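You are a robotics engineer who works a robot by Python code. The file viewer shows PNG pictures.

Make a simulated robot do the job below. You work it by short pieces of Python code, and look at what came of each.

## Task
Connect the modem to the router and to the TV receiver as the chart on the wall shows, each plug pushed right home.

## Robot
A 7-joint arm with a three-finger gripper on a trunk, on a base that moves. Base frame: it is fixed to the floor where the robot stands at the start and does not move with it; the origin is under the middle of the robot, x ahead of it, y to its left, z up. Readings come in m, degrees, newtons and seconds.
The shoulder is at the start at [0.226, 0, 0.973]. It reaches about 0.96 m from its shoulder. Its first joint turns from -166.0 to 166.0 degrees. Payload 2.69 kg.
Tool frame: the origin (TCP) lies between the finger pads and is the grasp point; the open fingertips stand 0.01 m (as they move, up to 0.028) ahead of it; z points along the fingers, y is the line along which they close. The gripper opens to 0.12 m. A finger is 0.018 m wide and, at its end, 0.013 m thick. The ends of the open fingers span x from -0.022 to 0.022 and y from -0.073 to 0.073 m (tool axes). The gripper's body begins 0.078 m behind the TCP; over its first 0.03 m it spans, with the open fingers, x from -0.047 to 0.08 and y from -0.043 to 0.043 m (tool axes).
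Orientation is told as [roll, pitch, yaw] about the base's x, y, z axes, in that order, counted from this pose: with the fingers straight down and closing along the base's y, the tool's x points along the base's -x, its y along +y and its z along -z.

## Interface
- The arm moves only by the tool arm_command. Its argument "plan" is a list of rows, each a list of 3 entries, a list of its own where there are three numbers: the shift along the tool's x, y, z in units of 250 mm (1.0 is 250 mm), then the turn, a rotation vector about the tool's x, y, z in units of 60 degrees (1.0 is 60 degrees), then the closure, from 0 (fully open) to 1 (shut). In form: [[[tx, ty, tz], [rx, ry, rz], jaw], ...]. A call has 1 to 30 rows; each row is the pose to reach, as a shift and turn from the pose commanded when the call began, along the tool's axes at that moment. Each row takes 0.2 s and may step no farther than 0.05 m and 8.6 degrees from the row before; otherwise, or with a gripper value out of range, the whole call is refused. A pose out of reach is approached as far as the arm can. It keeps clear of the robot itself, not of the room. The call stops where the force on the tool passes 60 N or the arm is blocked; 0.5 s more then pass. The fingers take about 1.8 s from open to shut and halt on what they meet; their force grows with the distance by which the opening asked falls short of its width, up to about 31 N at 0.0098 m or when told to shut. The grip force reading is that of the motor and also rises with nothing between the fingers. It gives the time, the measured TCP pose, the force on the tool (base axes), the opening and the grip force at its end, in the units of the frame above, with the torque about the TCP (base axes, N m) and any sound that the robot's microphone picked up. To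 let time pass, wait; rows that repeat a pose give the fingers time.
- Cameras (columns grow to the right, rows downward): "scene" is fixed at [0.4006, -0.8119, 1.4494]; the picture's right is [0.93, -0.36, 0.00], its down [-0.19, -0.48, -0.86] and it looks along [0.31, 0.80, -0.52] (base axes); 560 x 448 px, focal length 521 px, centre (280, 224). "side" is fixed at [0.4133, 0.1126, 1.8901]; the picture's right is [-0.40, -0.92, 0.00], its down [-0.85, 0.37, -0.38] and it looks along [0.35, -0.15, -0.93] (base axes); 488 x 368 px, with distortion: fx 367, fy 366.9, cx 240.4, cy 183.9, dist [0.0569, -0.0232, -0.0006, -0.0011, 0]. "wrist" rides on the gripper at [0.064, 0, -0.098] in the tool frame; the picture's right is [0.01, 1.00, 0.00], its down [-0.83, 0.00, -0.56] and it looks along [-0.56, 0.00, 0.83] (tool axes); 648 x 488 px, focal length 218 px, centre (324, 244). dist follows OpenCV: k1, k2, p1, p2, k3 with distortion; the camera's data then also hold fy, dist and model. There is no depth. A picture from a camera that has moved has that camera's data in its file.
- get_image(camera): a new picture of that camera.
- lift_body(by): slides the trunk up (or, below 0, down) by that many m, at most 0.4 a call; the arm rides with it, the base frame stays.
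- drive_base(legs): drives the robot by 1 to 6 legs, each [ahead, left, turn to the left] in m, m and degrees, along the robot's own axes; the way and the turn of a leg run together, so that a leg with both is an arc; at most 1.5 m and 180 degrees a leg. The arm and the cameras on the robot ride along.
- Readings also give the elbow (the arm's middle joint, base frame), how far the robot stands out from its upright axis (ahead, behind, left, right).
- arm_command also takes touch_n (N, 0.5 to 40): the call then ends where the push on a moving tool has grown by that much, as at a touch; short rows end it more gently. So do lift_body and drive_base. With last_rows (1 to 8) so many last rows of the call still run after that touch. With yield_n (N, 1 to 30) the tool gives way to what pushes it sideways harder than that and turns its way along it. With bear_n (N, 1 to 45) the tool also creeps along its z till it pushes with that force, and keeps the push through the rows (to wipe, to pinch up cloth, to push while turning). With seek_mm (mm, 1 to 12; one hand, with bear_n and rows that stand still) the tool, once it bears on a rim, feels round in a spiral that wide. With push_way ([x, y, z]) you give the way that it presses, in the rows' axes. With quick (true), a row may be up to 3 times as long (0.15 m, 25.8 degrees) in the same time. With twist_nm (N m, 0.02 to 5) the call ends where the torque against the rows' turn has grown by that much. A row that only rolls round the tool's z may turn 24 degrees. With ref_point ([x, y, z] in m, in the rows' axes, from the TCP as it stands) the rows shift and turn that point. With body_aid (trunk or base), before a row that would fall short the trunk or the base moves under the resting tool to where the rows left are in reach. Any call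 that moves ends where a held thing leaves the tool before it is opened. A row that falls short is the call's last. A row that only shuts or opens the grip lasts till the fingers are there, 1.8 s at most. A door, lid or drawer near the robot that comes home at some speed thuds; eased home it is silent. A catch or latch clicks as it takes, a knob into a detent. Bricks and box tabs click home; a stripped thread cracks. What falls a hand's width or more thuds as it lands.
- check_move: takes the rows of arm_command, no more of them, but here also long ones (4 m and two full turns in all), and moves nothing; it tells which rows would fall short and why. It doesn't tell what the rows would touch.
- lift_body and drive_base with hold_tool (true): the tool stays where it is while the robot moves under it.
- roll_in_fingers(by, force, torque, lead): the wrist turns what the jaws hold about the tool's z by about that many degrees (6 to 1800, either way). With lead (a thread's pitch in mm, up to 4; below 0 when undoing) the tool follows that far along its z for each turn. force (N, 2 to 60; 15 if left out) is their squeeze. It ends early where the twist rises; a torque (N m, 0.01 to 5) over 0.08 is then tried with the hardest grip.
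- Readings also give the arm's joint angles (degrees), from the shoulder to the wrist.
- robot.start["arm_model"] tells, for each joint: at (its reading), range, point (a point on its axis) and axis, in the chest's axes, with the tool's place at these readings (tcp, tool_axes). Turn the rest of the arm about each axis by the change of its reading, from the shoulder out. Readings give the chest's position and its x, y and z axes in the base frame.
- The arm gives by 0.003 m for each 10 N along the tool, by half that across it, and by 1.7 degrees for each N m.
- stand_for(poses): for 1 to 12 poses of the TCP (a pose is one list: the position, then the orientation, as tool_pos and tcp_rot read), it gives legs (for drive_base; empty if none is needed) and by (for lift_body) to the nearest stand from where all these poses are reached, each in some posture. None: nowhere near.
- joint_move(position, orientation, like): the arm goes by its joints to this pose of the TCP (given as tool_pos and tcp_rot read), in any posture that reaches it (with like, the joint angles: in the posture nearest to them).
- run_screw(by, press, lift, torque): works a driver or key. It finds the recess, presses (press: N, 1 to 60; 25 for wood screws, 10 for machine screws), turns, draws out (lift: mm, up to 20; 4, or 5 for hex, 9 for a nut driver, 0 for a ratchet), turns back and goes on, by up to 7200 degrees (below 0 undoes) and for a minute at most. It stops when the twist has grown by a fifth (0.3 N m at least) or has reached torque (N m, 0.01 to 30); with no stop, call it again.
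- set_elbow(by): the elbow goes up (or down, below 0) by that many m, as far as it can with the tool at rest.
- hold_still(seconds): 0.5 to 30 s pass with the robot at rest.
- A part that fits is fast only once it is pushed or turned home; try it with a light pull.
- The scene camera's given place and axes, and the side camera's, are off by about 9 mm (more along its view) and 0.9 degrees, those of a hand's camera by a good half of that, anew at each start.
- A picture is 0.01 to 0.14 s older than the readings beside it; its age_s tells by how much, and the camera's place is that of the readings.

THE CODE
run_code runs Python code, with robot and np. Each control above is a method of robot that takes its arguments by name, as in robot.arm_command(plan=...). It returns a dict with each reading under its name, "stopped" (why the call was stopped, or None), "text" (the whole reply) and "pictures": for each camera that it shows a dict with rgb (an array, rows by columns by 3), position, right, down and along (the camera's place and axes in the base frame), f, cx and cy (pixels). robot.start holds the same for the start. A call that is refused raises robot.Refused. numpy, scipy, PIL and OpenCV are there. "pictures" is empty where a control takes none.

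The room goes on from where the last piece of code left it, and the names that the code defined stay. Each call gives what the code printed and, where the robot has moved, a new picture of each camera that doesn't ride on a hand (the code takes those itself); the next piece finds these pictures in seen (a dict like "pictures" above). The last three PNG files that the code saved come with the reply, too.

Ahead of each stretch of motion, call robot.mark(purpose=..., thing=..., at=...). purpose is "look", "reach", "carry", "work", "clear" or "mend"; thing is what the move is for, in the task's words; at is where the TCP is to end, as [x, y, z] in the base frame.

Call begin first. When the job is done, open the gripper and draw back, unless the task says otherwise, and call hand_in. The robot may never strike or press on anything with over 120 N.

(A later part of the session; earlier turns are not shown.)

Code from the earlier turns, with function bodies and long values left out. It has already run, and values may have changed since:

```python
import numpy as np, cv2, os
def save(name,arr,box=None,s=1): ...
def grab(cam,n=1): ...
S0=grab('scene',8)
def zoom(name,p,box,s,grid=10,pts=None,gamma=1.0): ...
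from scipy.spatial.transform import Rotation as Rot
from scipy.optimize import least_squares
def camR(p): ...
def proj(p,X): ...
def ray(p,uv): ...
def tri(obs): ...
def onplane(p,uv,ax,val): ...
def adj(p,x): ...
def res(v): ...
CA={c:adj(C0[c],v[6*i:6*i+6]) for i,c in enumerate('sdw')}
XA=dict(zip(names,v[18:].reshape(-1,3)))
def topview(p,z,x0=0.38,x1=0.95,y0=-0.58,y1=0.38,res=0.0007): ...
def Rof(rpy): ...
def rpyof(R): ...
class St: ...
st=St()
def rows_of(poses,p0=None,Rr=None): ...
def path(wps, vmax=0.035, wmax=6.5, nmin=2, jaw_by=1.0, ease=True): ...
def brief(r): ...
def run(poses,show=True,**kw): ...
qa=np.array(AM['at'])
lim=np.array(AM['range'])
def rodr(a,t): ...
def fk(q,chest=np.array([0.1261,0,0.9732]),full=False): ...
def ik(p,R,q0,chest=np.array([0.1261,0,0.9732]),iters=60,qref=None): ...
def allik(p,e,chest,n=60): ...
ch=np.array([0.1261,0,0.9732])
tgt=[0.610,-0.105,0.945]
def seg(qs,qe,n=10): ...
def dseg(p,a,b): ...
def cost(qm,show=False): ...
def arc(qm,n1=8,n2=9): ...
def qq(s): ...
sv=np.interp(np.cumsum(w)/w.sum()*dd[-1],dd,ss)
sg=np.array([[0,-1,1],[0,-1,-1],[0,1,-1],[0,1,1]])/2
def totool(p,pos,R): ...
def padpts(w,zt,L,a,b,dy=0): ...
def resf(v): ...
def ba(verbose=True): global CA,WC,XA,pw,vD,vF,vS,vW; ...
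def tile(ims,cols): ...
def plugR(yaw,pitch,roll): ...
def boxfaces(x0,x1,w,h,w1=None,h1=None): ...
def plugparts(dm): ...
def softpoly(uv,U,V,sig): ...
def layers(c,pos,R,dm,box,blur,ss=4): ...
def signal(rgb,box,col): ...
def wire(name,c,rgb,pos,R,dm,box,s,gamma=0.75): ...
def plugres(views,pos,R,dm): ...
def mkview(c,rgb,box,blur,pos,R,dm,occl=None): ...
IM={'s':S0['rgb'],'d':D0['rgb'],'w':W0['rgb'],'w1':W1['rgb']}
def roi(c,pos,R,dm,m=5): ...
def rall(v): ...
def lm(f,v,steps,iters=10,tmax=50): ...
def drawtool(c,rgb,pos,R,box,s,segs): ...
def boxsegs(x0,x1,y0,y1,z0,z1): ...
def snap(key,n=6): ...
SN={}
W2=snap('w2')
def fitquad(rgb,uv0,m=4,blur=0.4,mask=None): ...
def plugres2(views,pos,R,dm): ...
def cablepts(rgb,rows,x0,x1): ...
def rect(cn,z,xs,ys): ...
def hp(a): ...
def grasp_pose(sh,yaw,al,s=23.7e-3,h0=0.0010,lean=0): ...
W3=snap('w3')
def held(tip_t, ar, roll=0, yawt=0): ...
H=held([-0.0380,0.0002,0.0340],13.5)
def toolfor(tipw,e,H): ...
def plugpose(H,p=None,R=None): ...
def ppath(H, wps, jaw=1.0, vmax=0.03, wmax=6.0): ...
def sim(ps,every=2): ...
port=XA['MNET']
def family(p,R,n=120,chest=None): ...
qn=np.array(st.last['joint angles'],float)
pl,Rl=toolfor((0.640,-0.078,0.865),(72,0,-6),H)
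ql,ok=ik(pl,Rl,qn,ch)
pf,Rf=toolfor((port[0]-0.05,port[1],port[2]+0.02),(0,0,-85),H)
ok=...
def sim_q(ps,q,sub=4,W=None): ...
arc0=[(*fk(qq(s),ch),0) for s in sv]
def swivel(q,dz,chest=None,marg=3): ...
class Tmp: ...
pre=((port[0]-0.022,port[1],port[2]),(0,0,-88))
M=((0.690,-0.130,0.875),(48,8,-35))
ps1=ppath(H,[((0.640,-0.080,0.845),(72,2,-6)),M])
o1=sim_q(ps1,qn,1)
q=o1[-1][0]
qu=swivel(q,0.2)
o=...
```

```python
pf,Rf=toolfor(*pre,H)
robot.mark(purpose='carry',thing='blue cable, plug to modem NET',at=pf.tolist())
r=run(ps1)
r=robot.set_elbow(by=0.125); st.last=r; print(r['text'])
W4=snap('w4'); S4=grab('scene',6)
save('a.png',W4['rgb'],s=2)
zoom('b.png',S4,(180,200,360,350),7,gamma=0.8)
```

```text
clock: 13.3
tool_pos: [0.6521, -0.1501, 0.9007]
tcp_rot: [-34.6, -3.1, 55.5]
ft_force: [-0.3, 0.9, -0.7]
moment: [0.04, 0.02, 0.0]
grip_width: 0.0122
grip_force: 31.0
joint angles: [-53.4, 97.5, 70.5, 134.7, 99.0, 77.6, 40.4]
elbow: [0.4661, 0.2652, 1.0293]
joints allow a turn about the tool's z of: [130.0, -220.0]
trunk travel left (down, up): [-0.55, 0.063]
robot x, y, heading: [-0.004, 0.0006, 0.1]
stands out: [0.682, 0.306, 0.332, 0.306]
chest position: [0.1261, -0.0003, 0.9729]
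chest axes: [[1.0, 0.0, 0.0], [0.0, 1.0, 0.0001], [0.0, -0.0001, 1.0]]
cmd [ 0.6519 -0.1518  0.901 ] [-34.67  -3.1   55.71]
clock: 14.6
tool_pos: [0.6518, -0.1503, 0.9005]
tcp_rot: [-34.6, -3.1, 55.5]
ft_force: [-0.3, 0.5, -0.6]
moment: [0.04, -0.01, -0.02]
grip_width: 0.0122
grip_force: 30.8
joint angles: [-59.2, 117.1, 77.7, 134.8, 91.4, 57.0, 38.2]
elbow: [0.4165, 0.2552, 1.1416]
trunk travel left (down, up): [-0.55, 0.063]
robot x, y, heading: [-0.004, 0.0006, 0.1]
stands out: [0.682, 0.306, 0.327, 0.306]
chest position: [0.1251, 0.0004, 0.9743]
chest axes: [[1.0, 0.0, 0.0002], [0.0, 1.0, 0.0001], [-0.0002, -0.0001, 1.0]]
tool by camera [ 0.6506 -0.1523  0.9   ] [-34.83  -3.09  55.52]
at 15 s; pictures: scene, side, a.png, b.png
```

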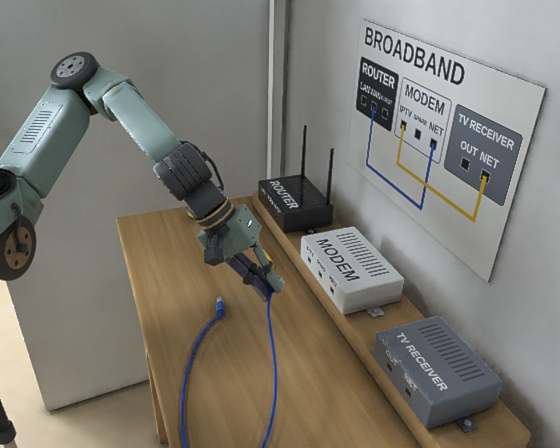

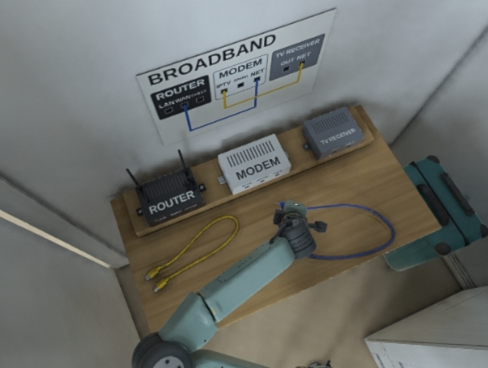

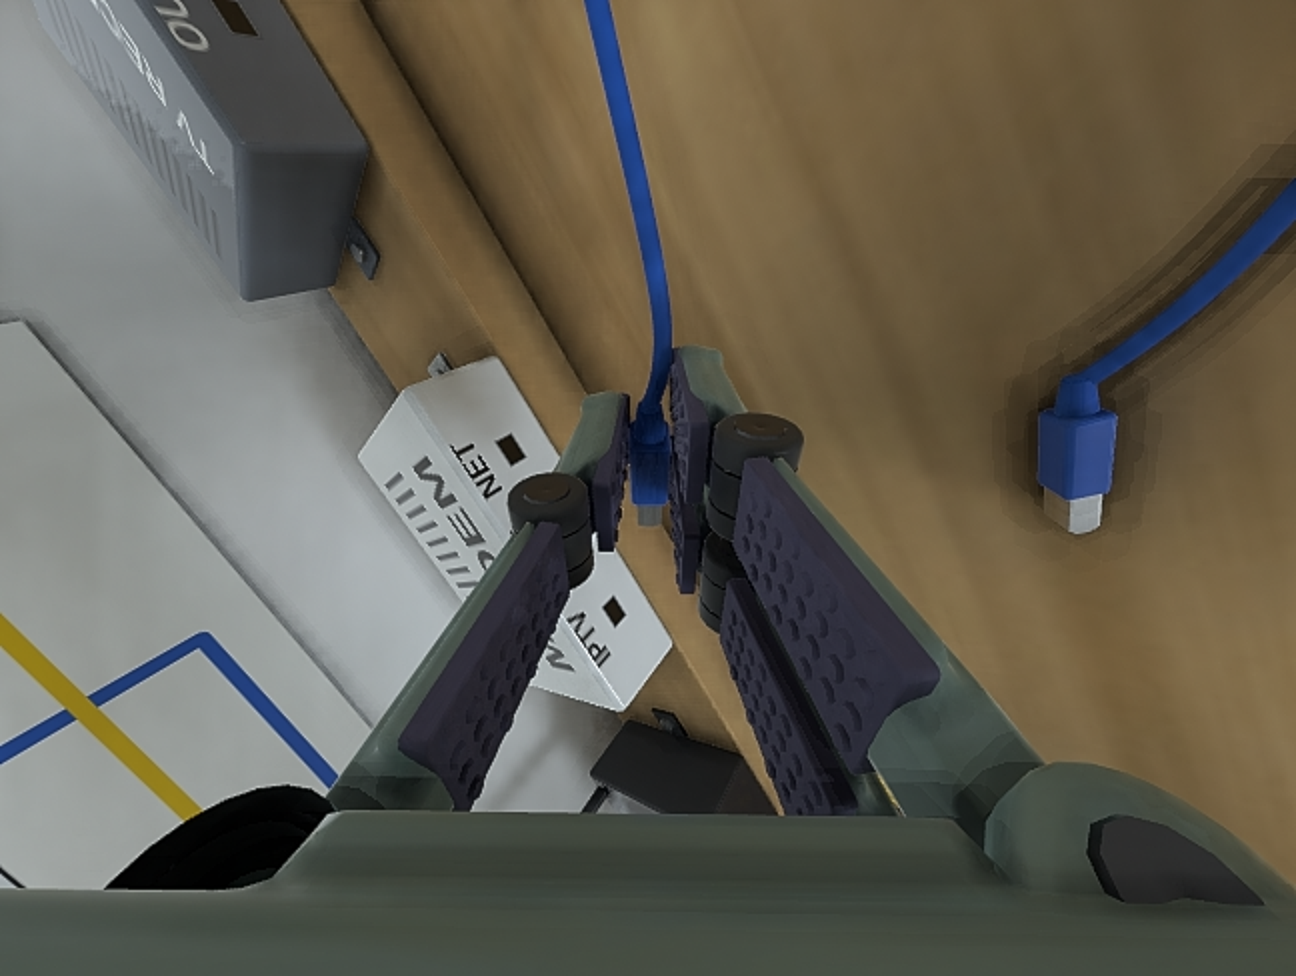

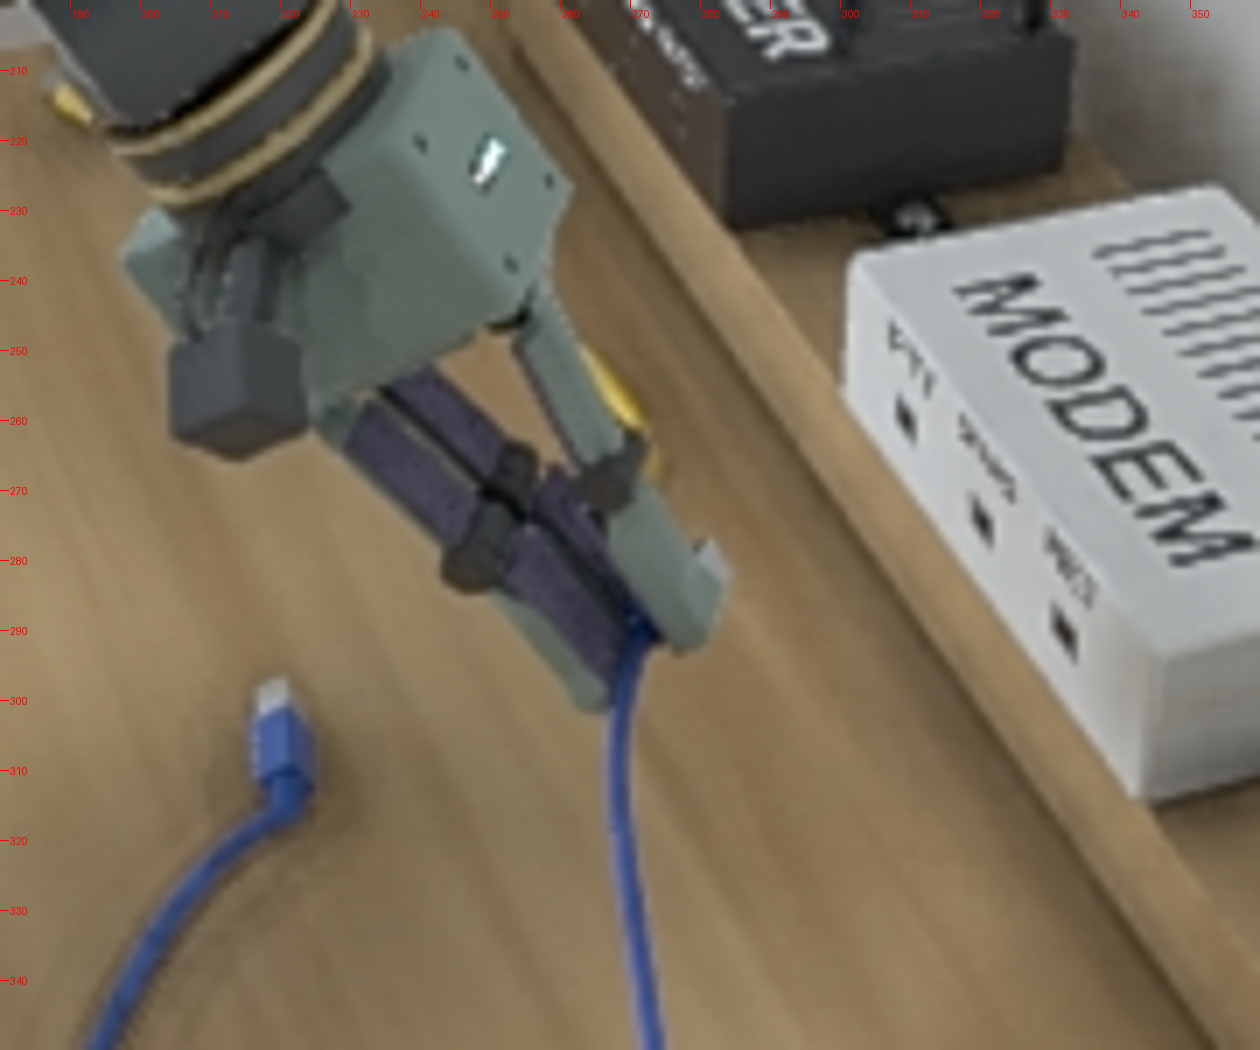

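```python
zoom('a.png',W4,(505,175,575,280),11,gamma=0.7,grid=5)
zoom('b.png',W4,(295,175,365,280),11,gamma=0.7,grid=5)
```

```text
at 15 s; pictures: a.png, b.png
```

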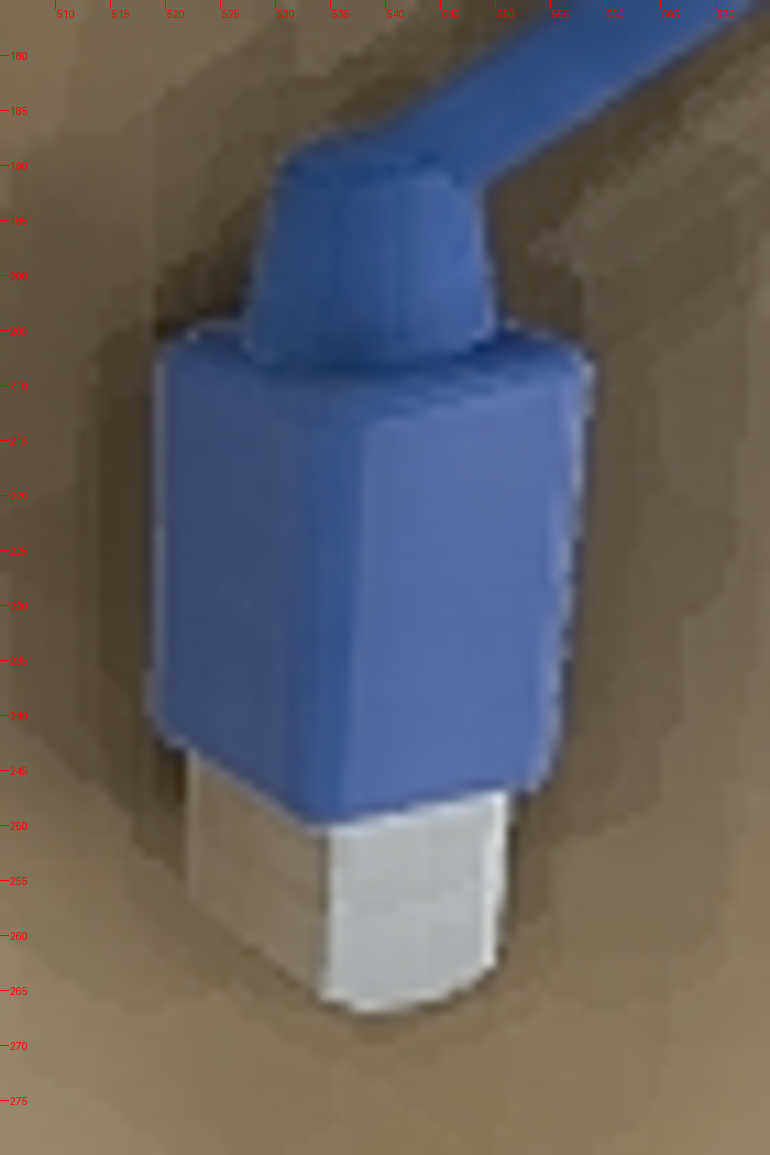

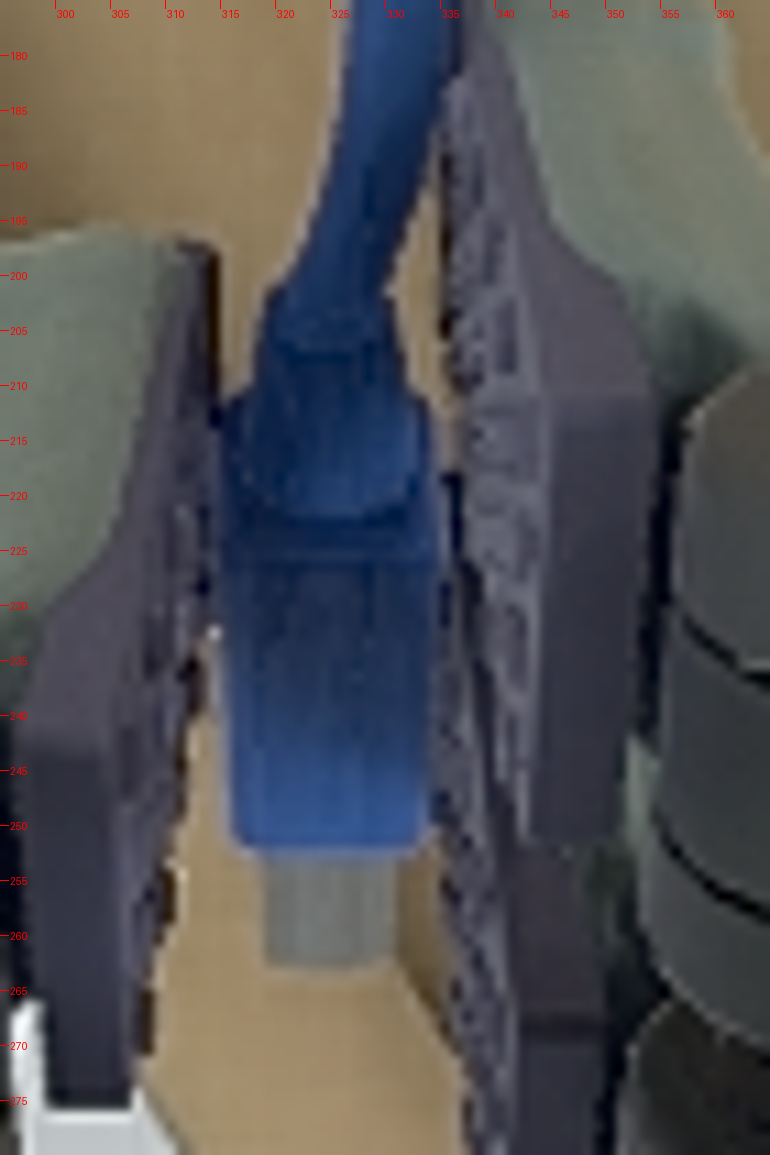

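```python
c=CA['w4']
def dline(c,a,b,uv):
    A,B=proj(c,np.array([a,b])); e=(B-A)/np.linalg.norm(B-A); return e[0]*(uv[1]-A[1])-e[1]*(uv[0]-A[0])
def f(v):
    pos=v[:3]/1e3; R=plugR(*v[3:6]); nh,bh,bl,nl=v[6:10]/1e3; nw=0.008; bw=0.012; k=0.0005
    T=lambda *x: pos+R@np.array(x); r=[]
    for y,z,pts in((-bw/2+k,-bh/2+k,[(519.2,210),(518.7,240)]),(bw/2-k,bh/2-k,[(558.7,210),(555,245)]),(-bw/2+k,bh/2-k,[(535.5,215),(533.5,248)])):
        r+=[dline(c,T(0,y,z),T(-0.02,y,z),u) for u in pts]
    for y,z,pts in((-nw/2,-nh/2,[(522,246),(522,256)]),(nw/2,nh/2,[(551.2,248),(550,263)]),(-nw/2,nh/2,[(535,251),(534.6,265)])):
        r+=[dline(c,T(0,y,z),T(0.012,y,z),u) for u in pts]
    r+=[dline(c,T(0,-bw/2,bh/2),T(0,bw/2,bh/2),u) for u in((535,250.2),(551,247))]
    r+=[dline(c,T(0,-bw/2,bh/2),T(0,-bw/2,-bh/2),u) for u in((532,249.5),(522,243.5))]
    r+=[dline(c,T(-bl,-bw/2,bh/2),T(-bl,bw/2,bh/2),u) for u in((539,212),(555,208.5))]
    r+=[dline(c,T(nl,-nw/2,nh/2),T(nl,nw/2,nh/2),u) for u in((539,267.3),(546,265.5))]
    r+=[(v[2]-806)/1.0,(v[4]-2)/4]
    return np.array(r)
s=least_squares(f,[587,-79,806,78,2,-15,11.7,14,25.5,13]); print(np.round(s.x,1),np.round(s.fun,1))
```

```text
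[586.9 -79.2 806.   76.7   1.3 -30.6  11.5  14.   24.6  14.2] [-0.1 -0.  -0.  -0.4  0.3 -0.1  0.1 -0.2 -0.2 -0.3  0.3 -0.   0.   0.2  0.3 -0.  -0.2  0.2  0.2 -0.2 -0.  -0.2]
at 15 s; pictures: none, as the robot has not moved
```

```python
dm=np.array([0.0248,0.012,0.014,0.014,0.008,0.0116,0.012,0.0095])
ch=np.array(st.last['chest position'])
qn=np.array(st.last['joint angles'],float)
def probe(ps):
    # how far can the tool roll about its z at the end? tells joint 7
    p,R,_=ps[-1]; out=[]
    for sgn in(1,-1):
        extra=[(p,R@Rot.from_euler('z',sgn*a,degrees=True).as_matrix(),1.0) for a in np.arange(1,30-len(ps)+1)*min(20,180/(30-len(ps)))]
        out.append(robot.check_move(plan=rows_of(ps+extra))['text'][:110])
    return out
for yw in(30,34,38,42):
  for pt_ in(0,5):
    ps2=ppath(H,[((0.722,-0.160,0.872),(yw,pt_,-60)),pre])
    o=sim_q(ps2,qn,2); Q=np.array([x[0] for x in o]); print(yw,pt_,len(ps2),all(x[1] for x in o),np.round(Q[-1]),np.round(fk(Q[-1],ch,True)[2][3],3),np.round(np.abs(np.diff(Q,axis=0)).max()))
    if pt_==0: print('    ',probe(ps2))
```

```text
30 0 15 True [-63. 102. 115. 116. 139. -36.  48.] [0.415 0.302 1.037] 11.0
     ['would fall short: row 28, 29 (row 28: joint 5, 7 at its end (1 is at the shoulder); short by 0.001 m and 12.0 ', 'every row is in reach']
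30 5 15 True [-61. 106. 118. 116. 132. -39.  53.] [0.423 0.291 1.06 ] 13.0
34 0 15 True [-65.  98. 111. 116. 147. -33.  41.] [0.408 0.311 1.011] 11.0
     ['would fall short: row 28, 29 (row 28: joint 5, 7 at its end (1 is at the shoulder); short by 0.001 m and 12.0 ', 'every row is in reach']
34 5 15 True [-63. 101. 114. 116. 141. -35.  46.] [0.413 0.305 1.029] 11.0
38 0 15 True [-66.  94. 108. 116. 156. -31.  34.] [0.401 0.316 0.987] 11.0
     ['would fall short: row 28, 29 (row 28: joint 5, 7 at its end (1 is at the shoulder); short by 0.001 m and 12.0 ', 'every row is in reach']
38 5 15 True [-65.  96. 110. 116. 151. -32.  38.] [0.405 0.313 1.001] 11.0
42 0 15 True [-67.  90. 106. 116. 164. -30.  27.] [0.395 0.32  0.967] 13.0
     ['would fall short: row 28, 29 (row 28: joint 5, 7 at its end (1 is at the shoulder); short by 0.001 m and 12.0 ', 'every row is in reach']
42 5 15 True [-67.  92. 107. 116. 161. -30.  30.] [0.397 0.319 0.975] 12.0
at 15 s; pictures: scene, side
```

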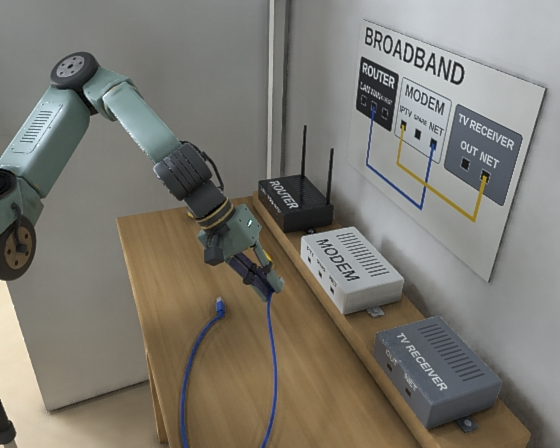

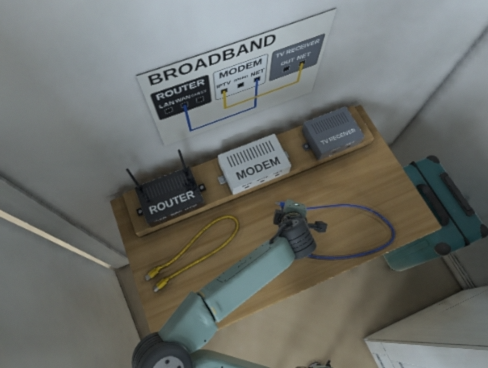

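```python
ps2=ppath(H,[((0.722,-0.160,0.872),(33,3,-60)),pre])
o=sim_q(ps2,qn,2)
for i,(q,ok) in enumerate(o): print(i,np.round(q),np.round(fk(q,ch,True)[2][3][2],2),np.round(plugpose(H,*ps2[i][:2])[1]))
r=run(ps2[:10],show=False); brief(r)
if r['elbow'][2]>1.0 and r['joint angles'][5]<0:
    r=run(ps2[10:])
W5=snap('w5'); S5=grab('scene',6)
save('a.png',W5['rgb'],s=2)
zoom('b.png',S5,(230,220,370,330),9,gamma=0.8)
```

```text
0 [-59. 117.  78. 135.  94.  56.  37.] 1.14 [ 47.   8. -37.]
1 [-60. 115.  79. 137. 100.  53.  35.] 1.13 [ 45.   7. -41.]
2 [-61. 113.  81. 139. 108.  50.  33.] 1.12 [ 43.   6. -45.]
3 [-62. 109.  83. 141. 116.  47.  32.] 1.1 [ 40.   5. -50.]
4 [-64. 105.  85. 142. 123.  44.  33.] 1.07 [ 37.   4. -55.]
5 [-66. 101.  87. 142. 129.  39.  35.] 1.05 [ 34.   3. -59.]
6 [-68.  98.  89. 141. 133.  34.  38.] 1.02 [ 30.   3. -63.]
7 [-70.  95.  92. 140. 135.  27.  42.] 1.0 [ 27.   2. -67.]
8 [-71.  94.  95. 138. 135.  18.  46.] 1.0 [ 23.   2. -71.]
9 [-71.  95.  99. 135. 135.   8.  49.] 1.0 [ 19.   1. -75.]
10 [-71.  97. 103. 131. 135.  -3.  51.] 1.01 [ 15.   1. -78.]
11 [-69.  99. 107. 127. 136. -14.  50.] 1.02 [ 10.   0. -81.]
12 [-67. 100. 110. 122. 139. -24.  49.] 1.03 [  5.   0. -85.]
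13 [-65. 101. 112. 118. 141. -31.  47.] 1.03 [  2.   0. -87.]
14 [-64. 101. 113. 116. 141. -35.  46.] 1.03 [  0.   0. -88.]
stopped None; clock 17.0; tool_pos [0.6851, -0.1622, 0.8751]; tcp_rot [-74.9, -2.5, 32.1]; ft_force [0.3, -0.7, -0.6]; moment [0.0, 0.03, -0.01]; grip_width 0.0122; grip_force 30.9; joint angles [-72.3, 91.4, 97.2, 135.1, 125.6, 10.6, 60.1]; elbow [0.3674, 0.3319, 0.9752]; 
tool by camera [ 0.6859 -0.1611  0.8736] [-74.98  -2.54  32.12]
at 17 s; pictures: scene, side, a.png, b.png
```

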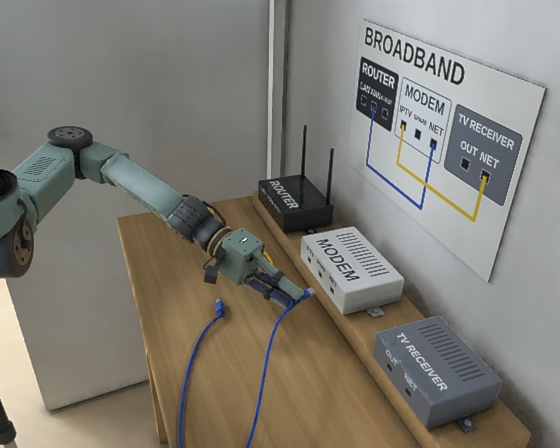

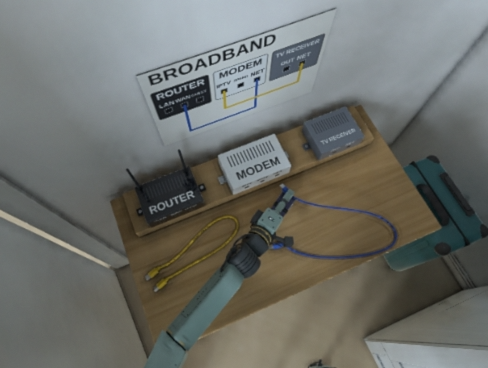

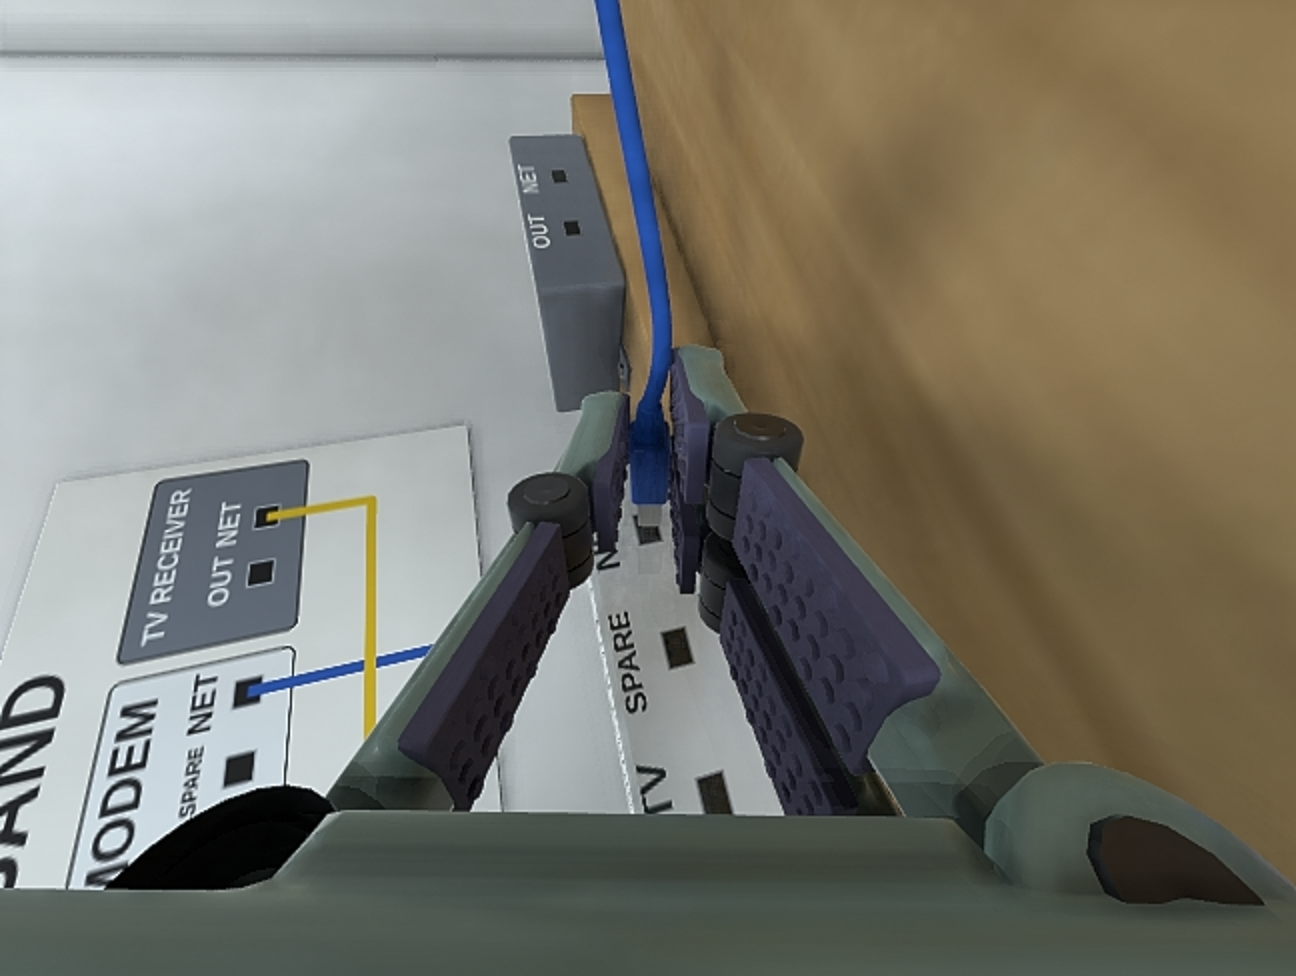

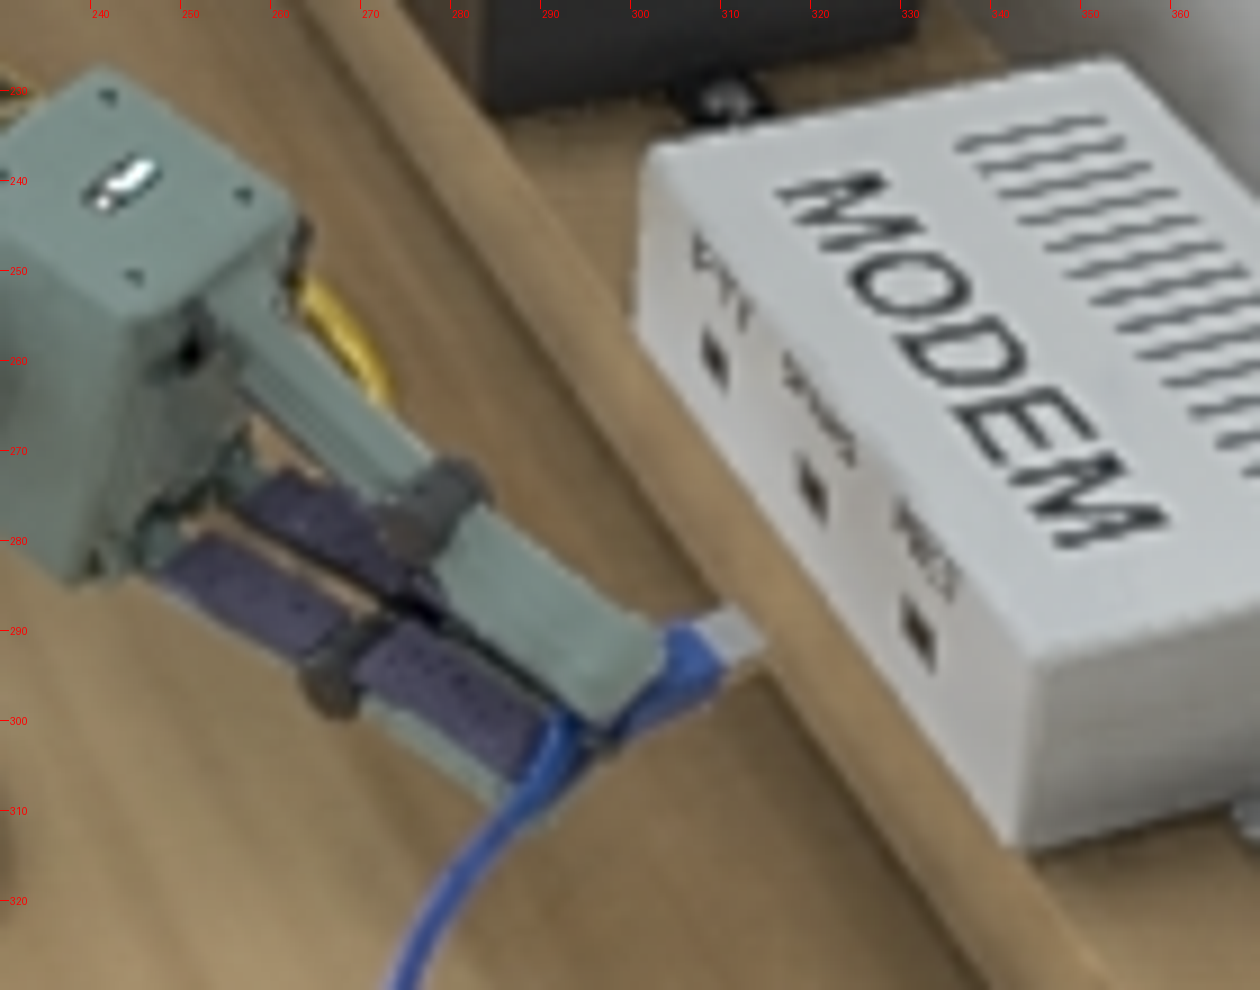

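```python
qn=np.array(st.last['joint angles'],float); ch=np.array(st.last['chest position'])
t0,e0=plugpose(H); print(t0,e0)
for rl in(-75,-77,-79,-81):
  for pt_ in(-4,0,3):
    ps3=ppath(H,[((0.742,-0.172,0.867),(7,pt_,rl)),pre],wmax=3.5)
    o=sim_q(ps3,qn,3); Q=np.array([x[0] for x in o]); print(rl,pt_,len(ps3),all(x[1] for x in o),np.round(Q[-1]),np.round(fk(Q[-1],ch,True)[2][3],3),np.round(Q[:,4]))
```

```text
[ 0.73692879 -0.16936556  0.86827901] [ 18.92170485   1.08116049 -74.5110734 ]
-75 -4 11 True [-61. 106. 117. 116. 132. -39.  52.] [0.422 0.292 1.056] [124. 123. 124. 126. 127. 129. 130. 131. 132. 132. 132.]
-75 0 10 True [-61. 106. 118. 116. 132. -39.  53.] [0.422 0.291 1.058] [124. 122. 123. 125. 127. 129. 130. 131. 132. 132.]
-75 3 10 True [-61. 106. 118. 116. 132. -39.  53.] [0.423 0.291 1.059] [123. 120. 121. 124. 126. 128. 129. 131. 131. 132.]
-77 -4 10 True [-61. 106. 117. 116. 133. -38.  52.] [0.421 0.293 1.055] [124. 124. 124. 126. 128. 130. 131. 132. 133. 133.]
-77 0 10 True [-61. 106. 117. 116. 132. -39.  53.] [0.422 0.292 1.057] [124. 122. 122. 125. 127. 128. 130. 131. 132. 132.]
-77 3 10 True [-61. 106. 118. 116. 132. -39.  53.] [0.422 0.291 1.058] [123. 121. 121. 124. 126. 128. 129. 131. 132. 132.]
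-79 -4 10 True [-61. 105. 117. 116. 133. -38.  52.] [0.421 0.294 1.053] [125. 124. 125. 126. 128. 130. 131. 133. 133. 133.]
-79 0 9 True [-61. 106. 117. 116. 133. -39.  52.] [0.421 0.293 1.055] [124. 122. 123. 125. 127. 129. 131. 132. 133.]
-79 3 10 True [-61. 106. 117. 116. 132. -39.  52.] [0.422 0.292 1.056] [123. 121. 121. 123. 125. 127. 129. 131. 132. 132.]
-81 -4 10 True [-62. 105. 117. 116. 134. -38.  51.] [0.42  0.295 1.051] [125. 125. 125. 127. 128. 130. 132. 133. 134. 134.]
-81 0 9 True [-61. 105. 117. 116. 133. -38.  52.] [0.421 0.294 1.053] [124. 123. 123. 125. 127. 129. 131. 133. 133.]
-81 3 9 True [-61. 106. 117. 116. 133. -38.  52.] [0.421 0.293 1.055] [123. 121. 122. 124. 126. 128. 131. 132. 133.]
at 17 s; pictures: none, as the robot has not moved
```

```python
ps3=ppath(H,[((0.742,-0.172,0.867),(7,0,-77)),pre],wmax=4)
r=run(ps3)
W6=snap('w6'); S6=grab('scene',8); D6=grab('side',4)
zoom('a.png',W6,(285,195,365,330),9,gamma=0.8,grid=5,pts=proj(CA['w6'],XA['MNET']+sg*[0,*pw]))
zoom('b.png',S6,(285,265,350,315),18,gamma=0.8,grid=5,pts=proj(CA['s'],XA['MNET']+sg*[0,*pw]))
save('c.png',W6['rgb'],s=2)
```

```text
clock: 19.3
tool_pos: [0.7014, -0.1486, 0.8626]
tcp_rot: [-87.9, -0.3, 13.7]
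ft_force: [-1.1, -0.5, -0.3]
moment: [0.01, 0.0, 0.07]
grip_width: 0.0122
grip_force: 30.9
joint angles: [-60.7, 107.7, 118.7, 116.4, 129.7, -39.8, 54.4]
elbow: [0.4222, 0.2894, 1.0667]
joints allow a turn about the tool's z of: [140.0, -240.0]
trunk travel left (down, up): [-0.55, 0.063]
robot x, y, heading: [-0.004, 0.0006, 0.1]
stands out: [0.73, 0.306, 0.368, 0.306]
chest position: [0.1254, -0.0, 0.9725]
chest axes: [[1.0, 0.0, -0.0001], [0.0, 1.0, 0.0], [0.0001, 0.0, 1.0]]
cmd [ 0.703  -0.1498  0.8635] [-88.06  -0.47  13.49]
tool by camera [ 0.7015 -0.1508  0.8633] [-88.14  -0.48  13.73]
at 19 s; pictures: scene, side, a.png, b.png, c.png
```

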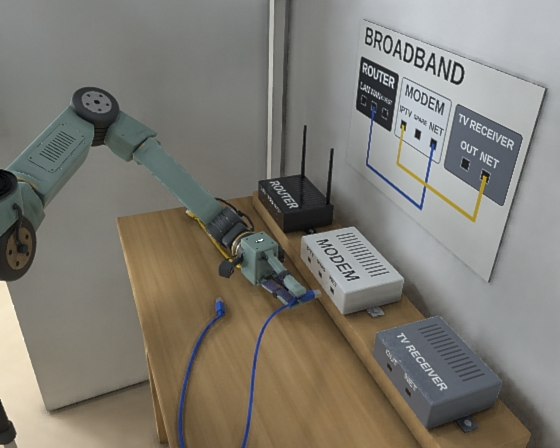

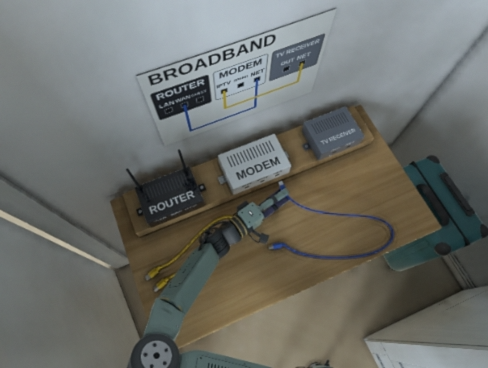

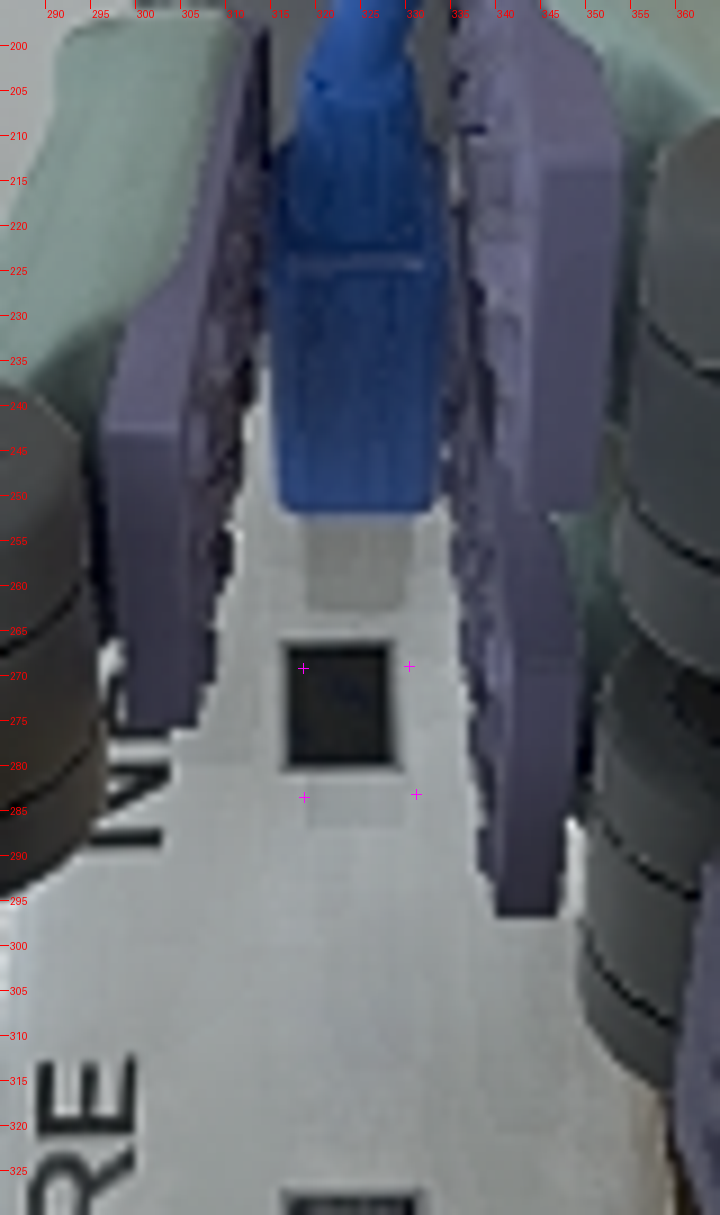

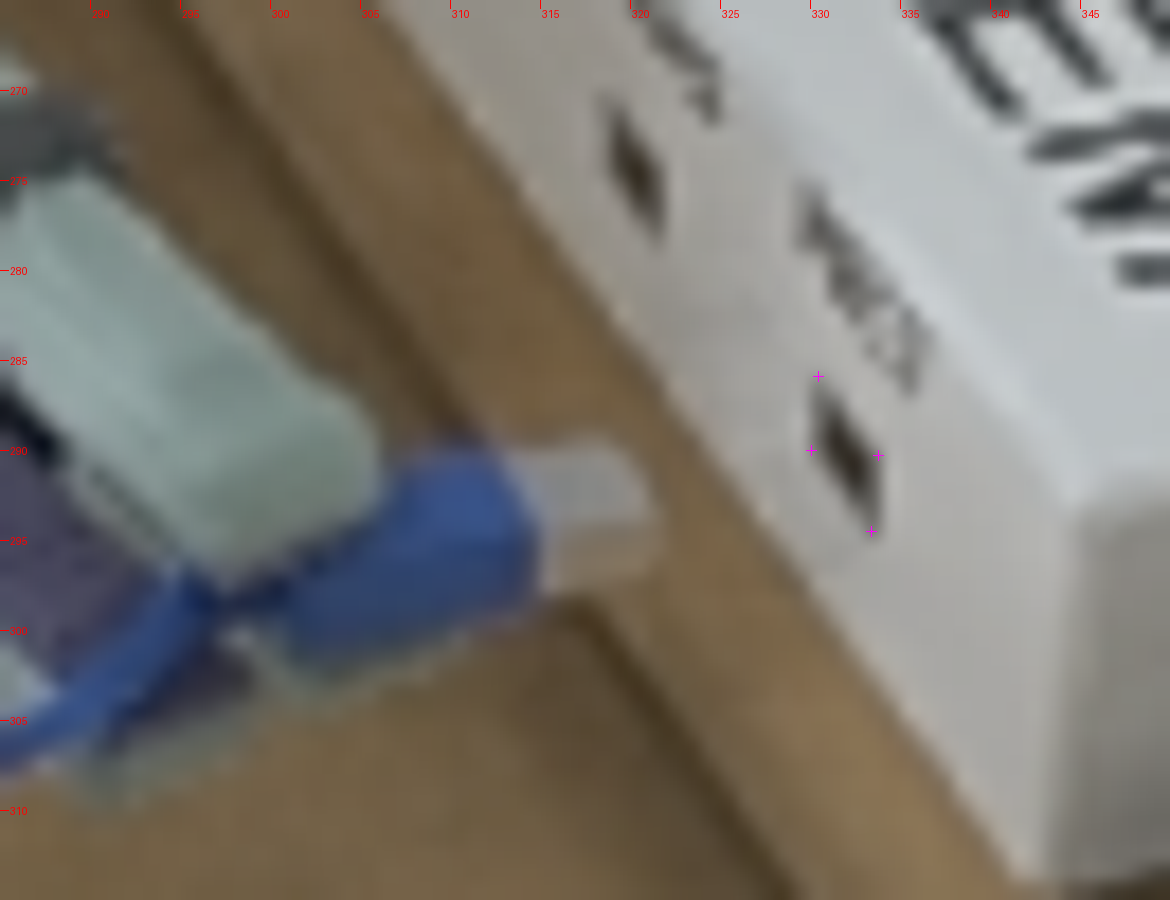

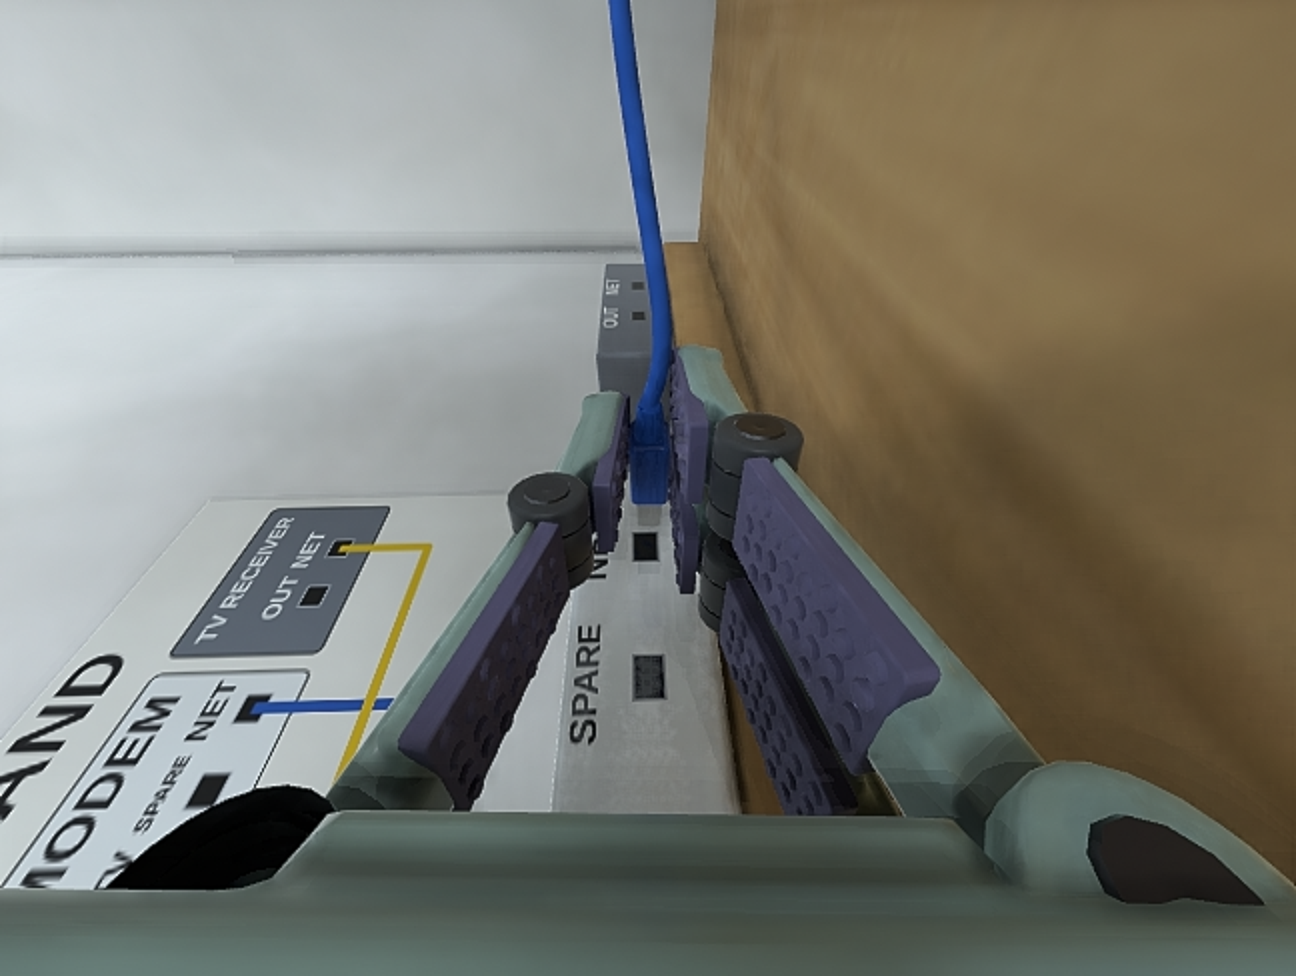

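```python
def localize(key,ports,off=(0,0),extra=[],masks={},show=True,sp=0.003,sr=0.3):
    c=adj(SN[key],vW); obs=[]
    for k in ports:
        u0=proj(c,XA[k]+sg*[0,*pw])+off; u=fitquad(IM[key],u0,m=3,mask=masks.get(k)); u=fitquad(IM[key],u,m=3,mask=masks.get(k)); obs.append((XA[k]+sg*[0,*pw],u))
    def f(v):
        cc=adj(c,v); r=[v[:3]/sp,v[3:]/np.radians(sr)]
        for X,u in obs: r.append(((proj(cc,X)-u)/0.25).ravel())
        for X,u in extra: r.append(((proj(cc,X)-u)/0.5).ravel())
        return np.concatenate(r)
    s=least_squares(f,np.zeros(6),x_scale=0.001); cc=adj(c,s.x); CA[key]=cc
    Rt=camR(cc).T@camR(WC); pt=cc['position']-Rt@WC['position']; SN[key]['true']=(pt,Rt)
    if show:
        print('res',np.round(s.fun[6:]*0.25,1))
        print('true tool',np.round(pt,4),np.round(rpyof(Rt),2),'minus cmd',np.round((pt-SN[key]['cmd'][0])*1e3,1),np.round(Rot.from_matrix(Rt@SN[key]['cmd'][1].T).as_rotvec(degrees=True),2))
    return pt,Rt
def blob(rgb,uv,h=4):
    x,y=int(uv[0]),int(uv[1]); g=rgb[y-h:y+h+1,x-h:x+h+1].astype(float).mean(2); bg=np.median(np.r_[g[0],g[-1],g[:,0],g[:,-1]]); w=np.clip(bg*0.9-g,0,None)
    V,U=np.mgrid[y-h:y+h+1,x-h:x+h+1]+.5; return np.array([(w*U).sum(),(w*V).sum()])/w.sum()
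ex=[(XA['TNET'],blob(W6['rgb'],(319,143))),(XA['OUT'],blob(W6['rgb'],(319,158)))]
pt,Rt=localize('w6',['MNET','SPARE'],off=(-2,-3),extra=ex)
# scene camera: shift so the port falls where it is seen
def scenefix(k):
    c=dict(CA['s']); u=blob(S0['rgb'],proj(c,XA[k])[0],5); d=u-proj(c,XA[k])[0]; c['cx']+=d[0]; c['cy']+=d[1]; print('scene shift',d); return c
cs_=scenefix('MNET')
def Hpose(H,pt,Rt): return pt+Rt@(H[0]-H[1][:,0]*dm[3]),Rt@H[1]
pos,Rp=Hpose(H,pt,Rt); print('tip-port',np.round((pt+Rt@H[0]-XA['MNET'])*1e3,1))
tile([wire(None,cs_,S6['rgb'],pos,Rp,dm,(292,280,337,310),18),wire(None,CA['w6'],W6['rgb'],pos,Rp,dm,(300,200,350,290),10)],2).save('a.png')
```

```text
res [ 0.2 -0.  -0.   0.   0.  -0.1  0.1 -0.1  0.3  0.2 -0.6  0.  -0.3 -0.   0.4 -0.  -0.   0.   0.  -0.1]
true tool [ 0.7029 -0.1486  0.8618] [-87.92  -0.48  13.49] minus cmd [-0.1  1.2 -1.7] [ 0.13  0.01 -0.  ]
scene shift [-0.249964    0.44514415]
tip-port [-22.1   1.2  -1.7]
at 19 s; pictures: a.png
```

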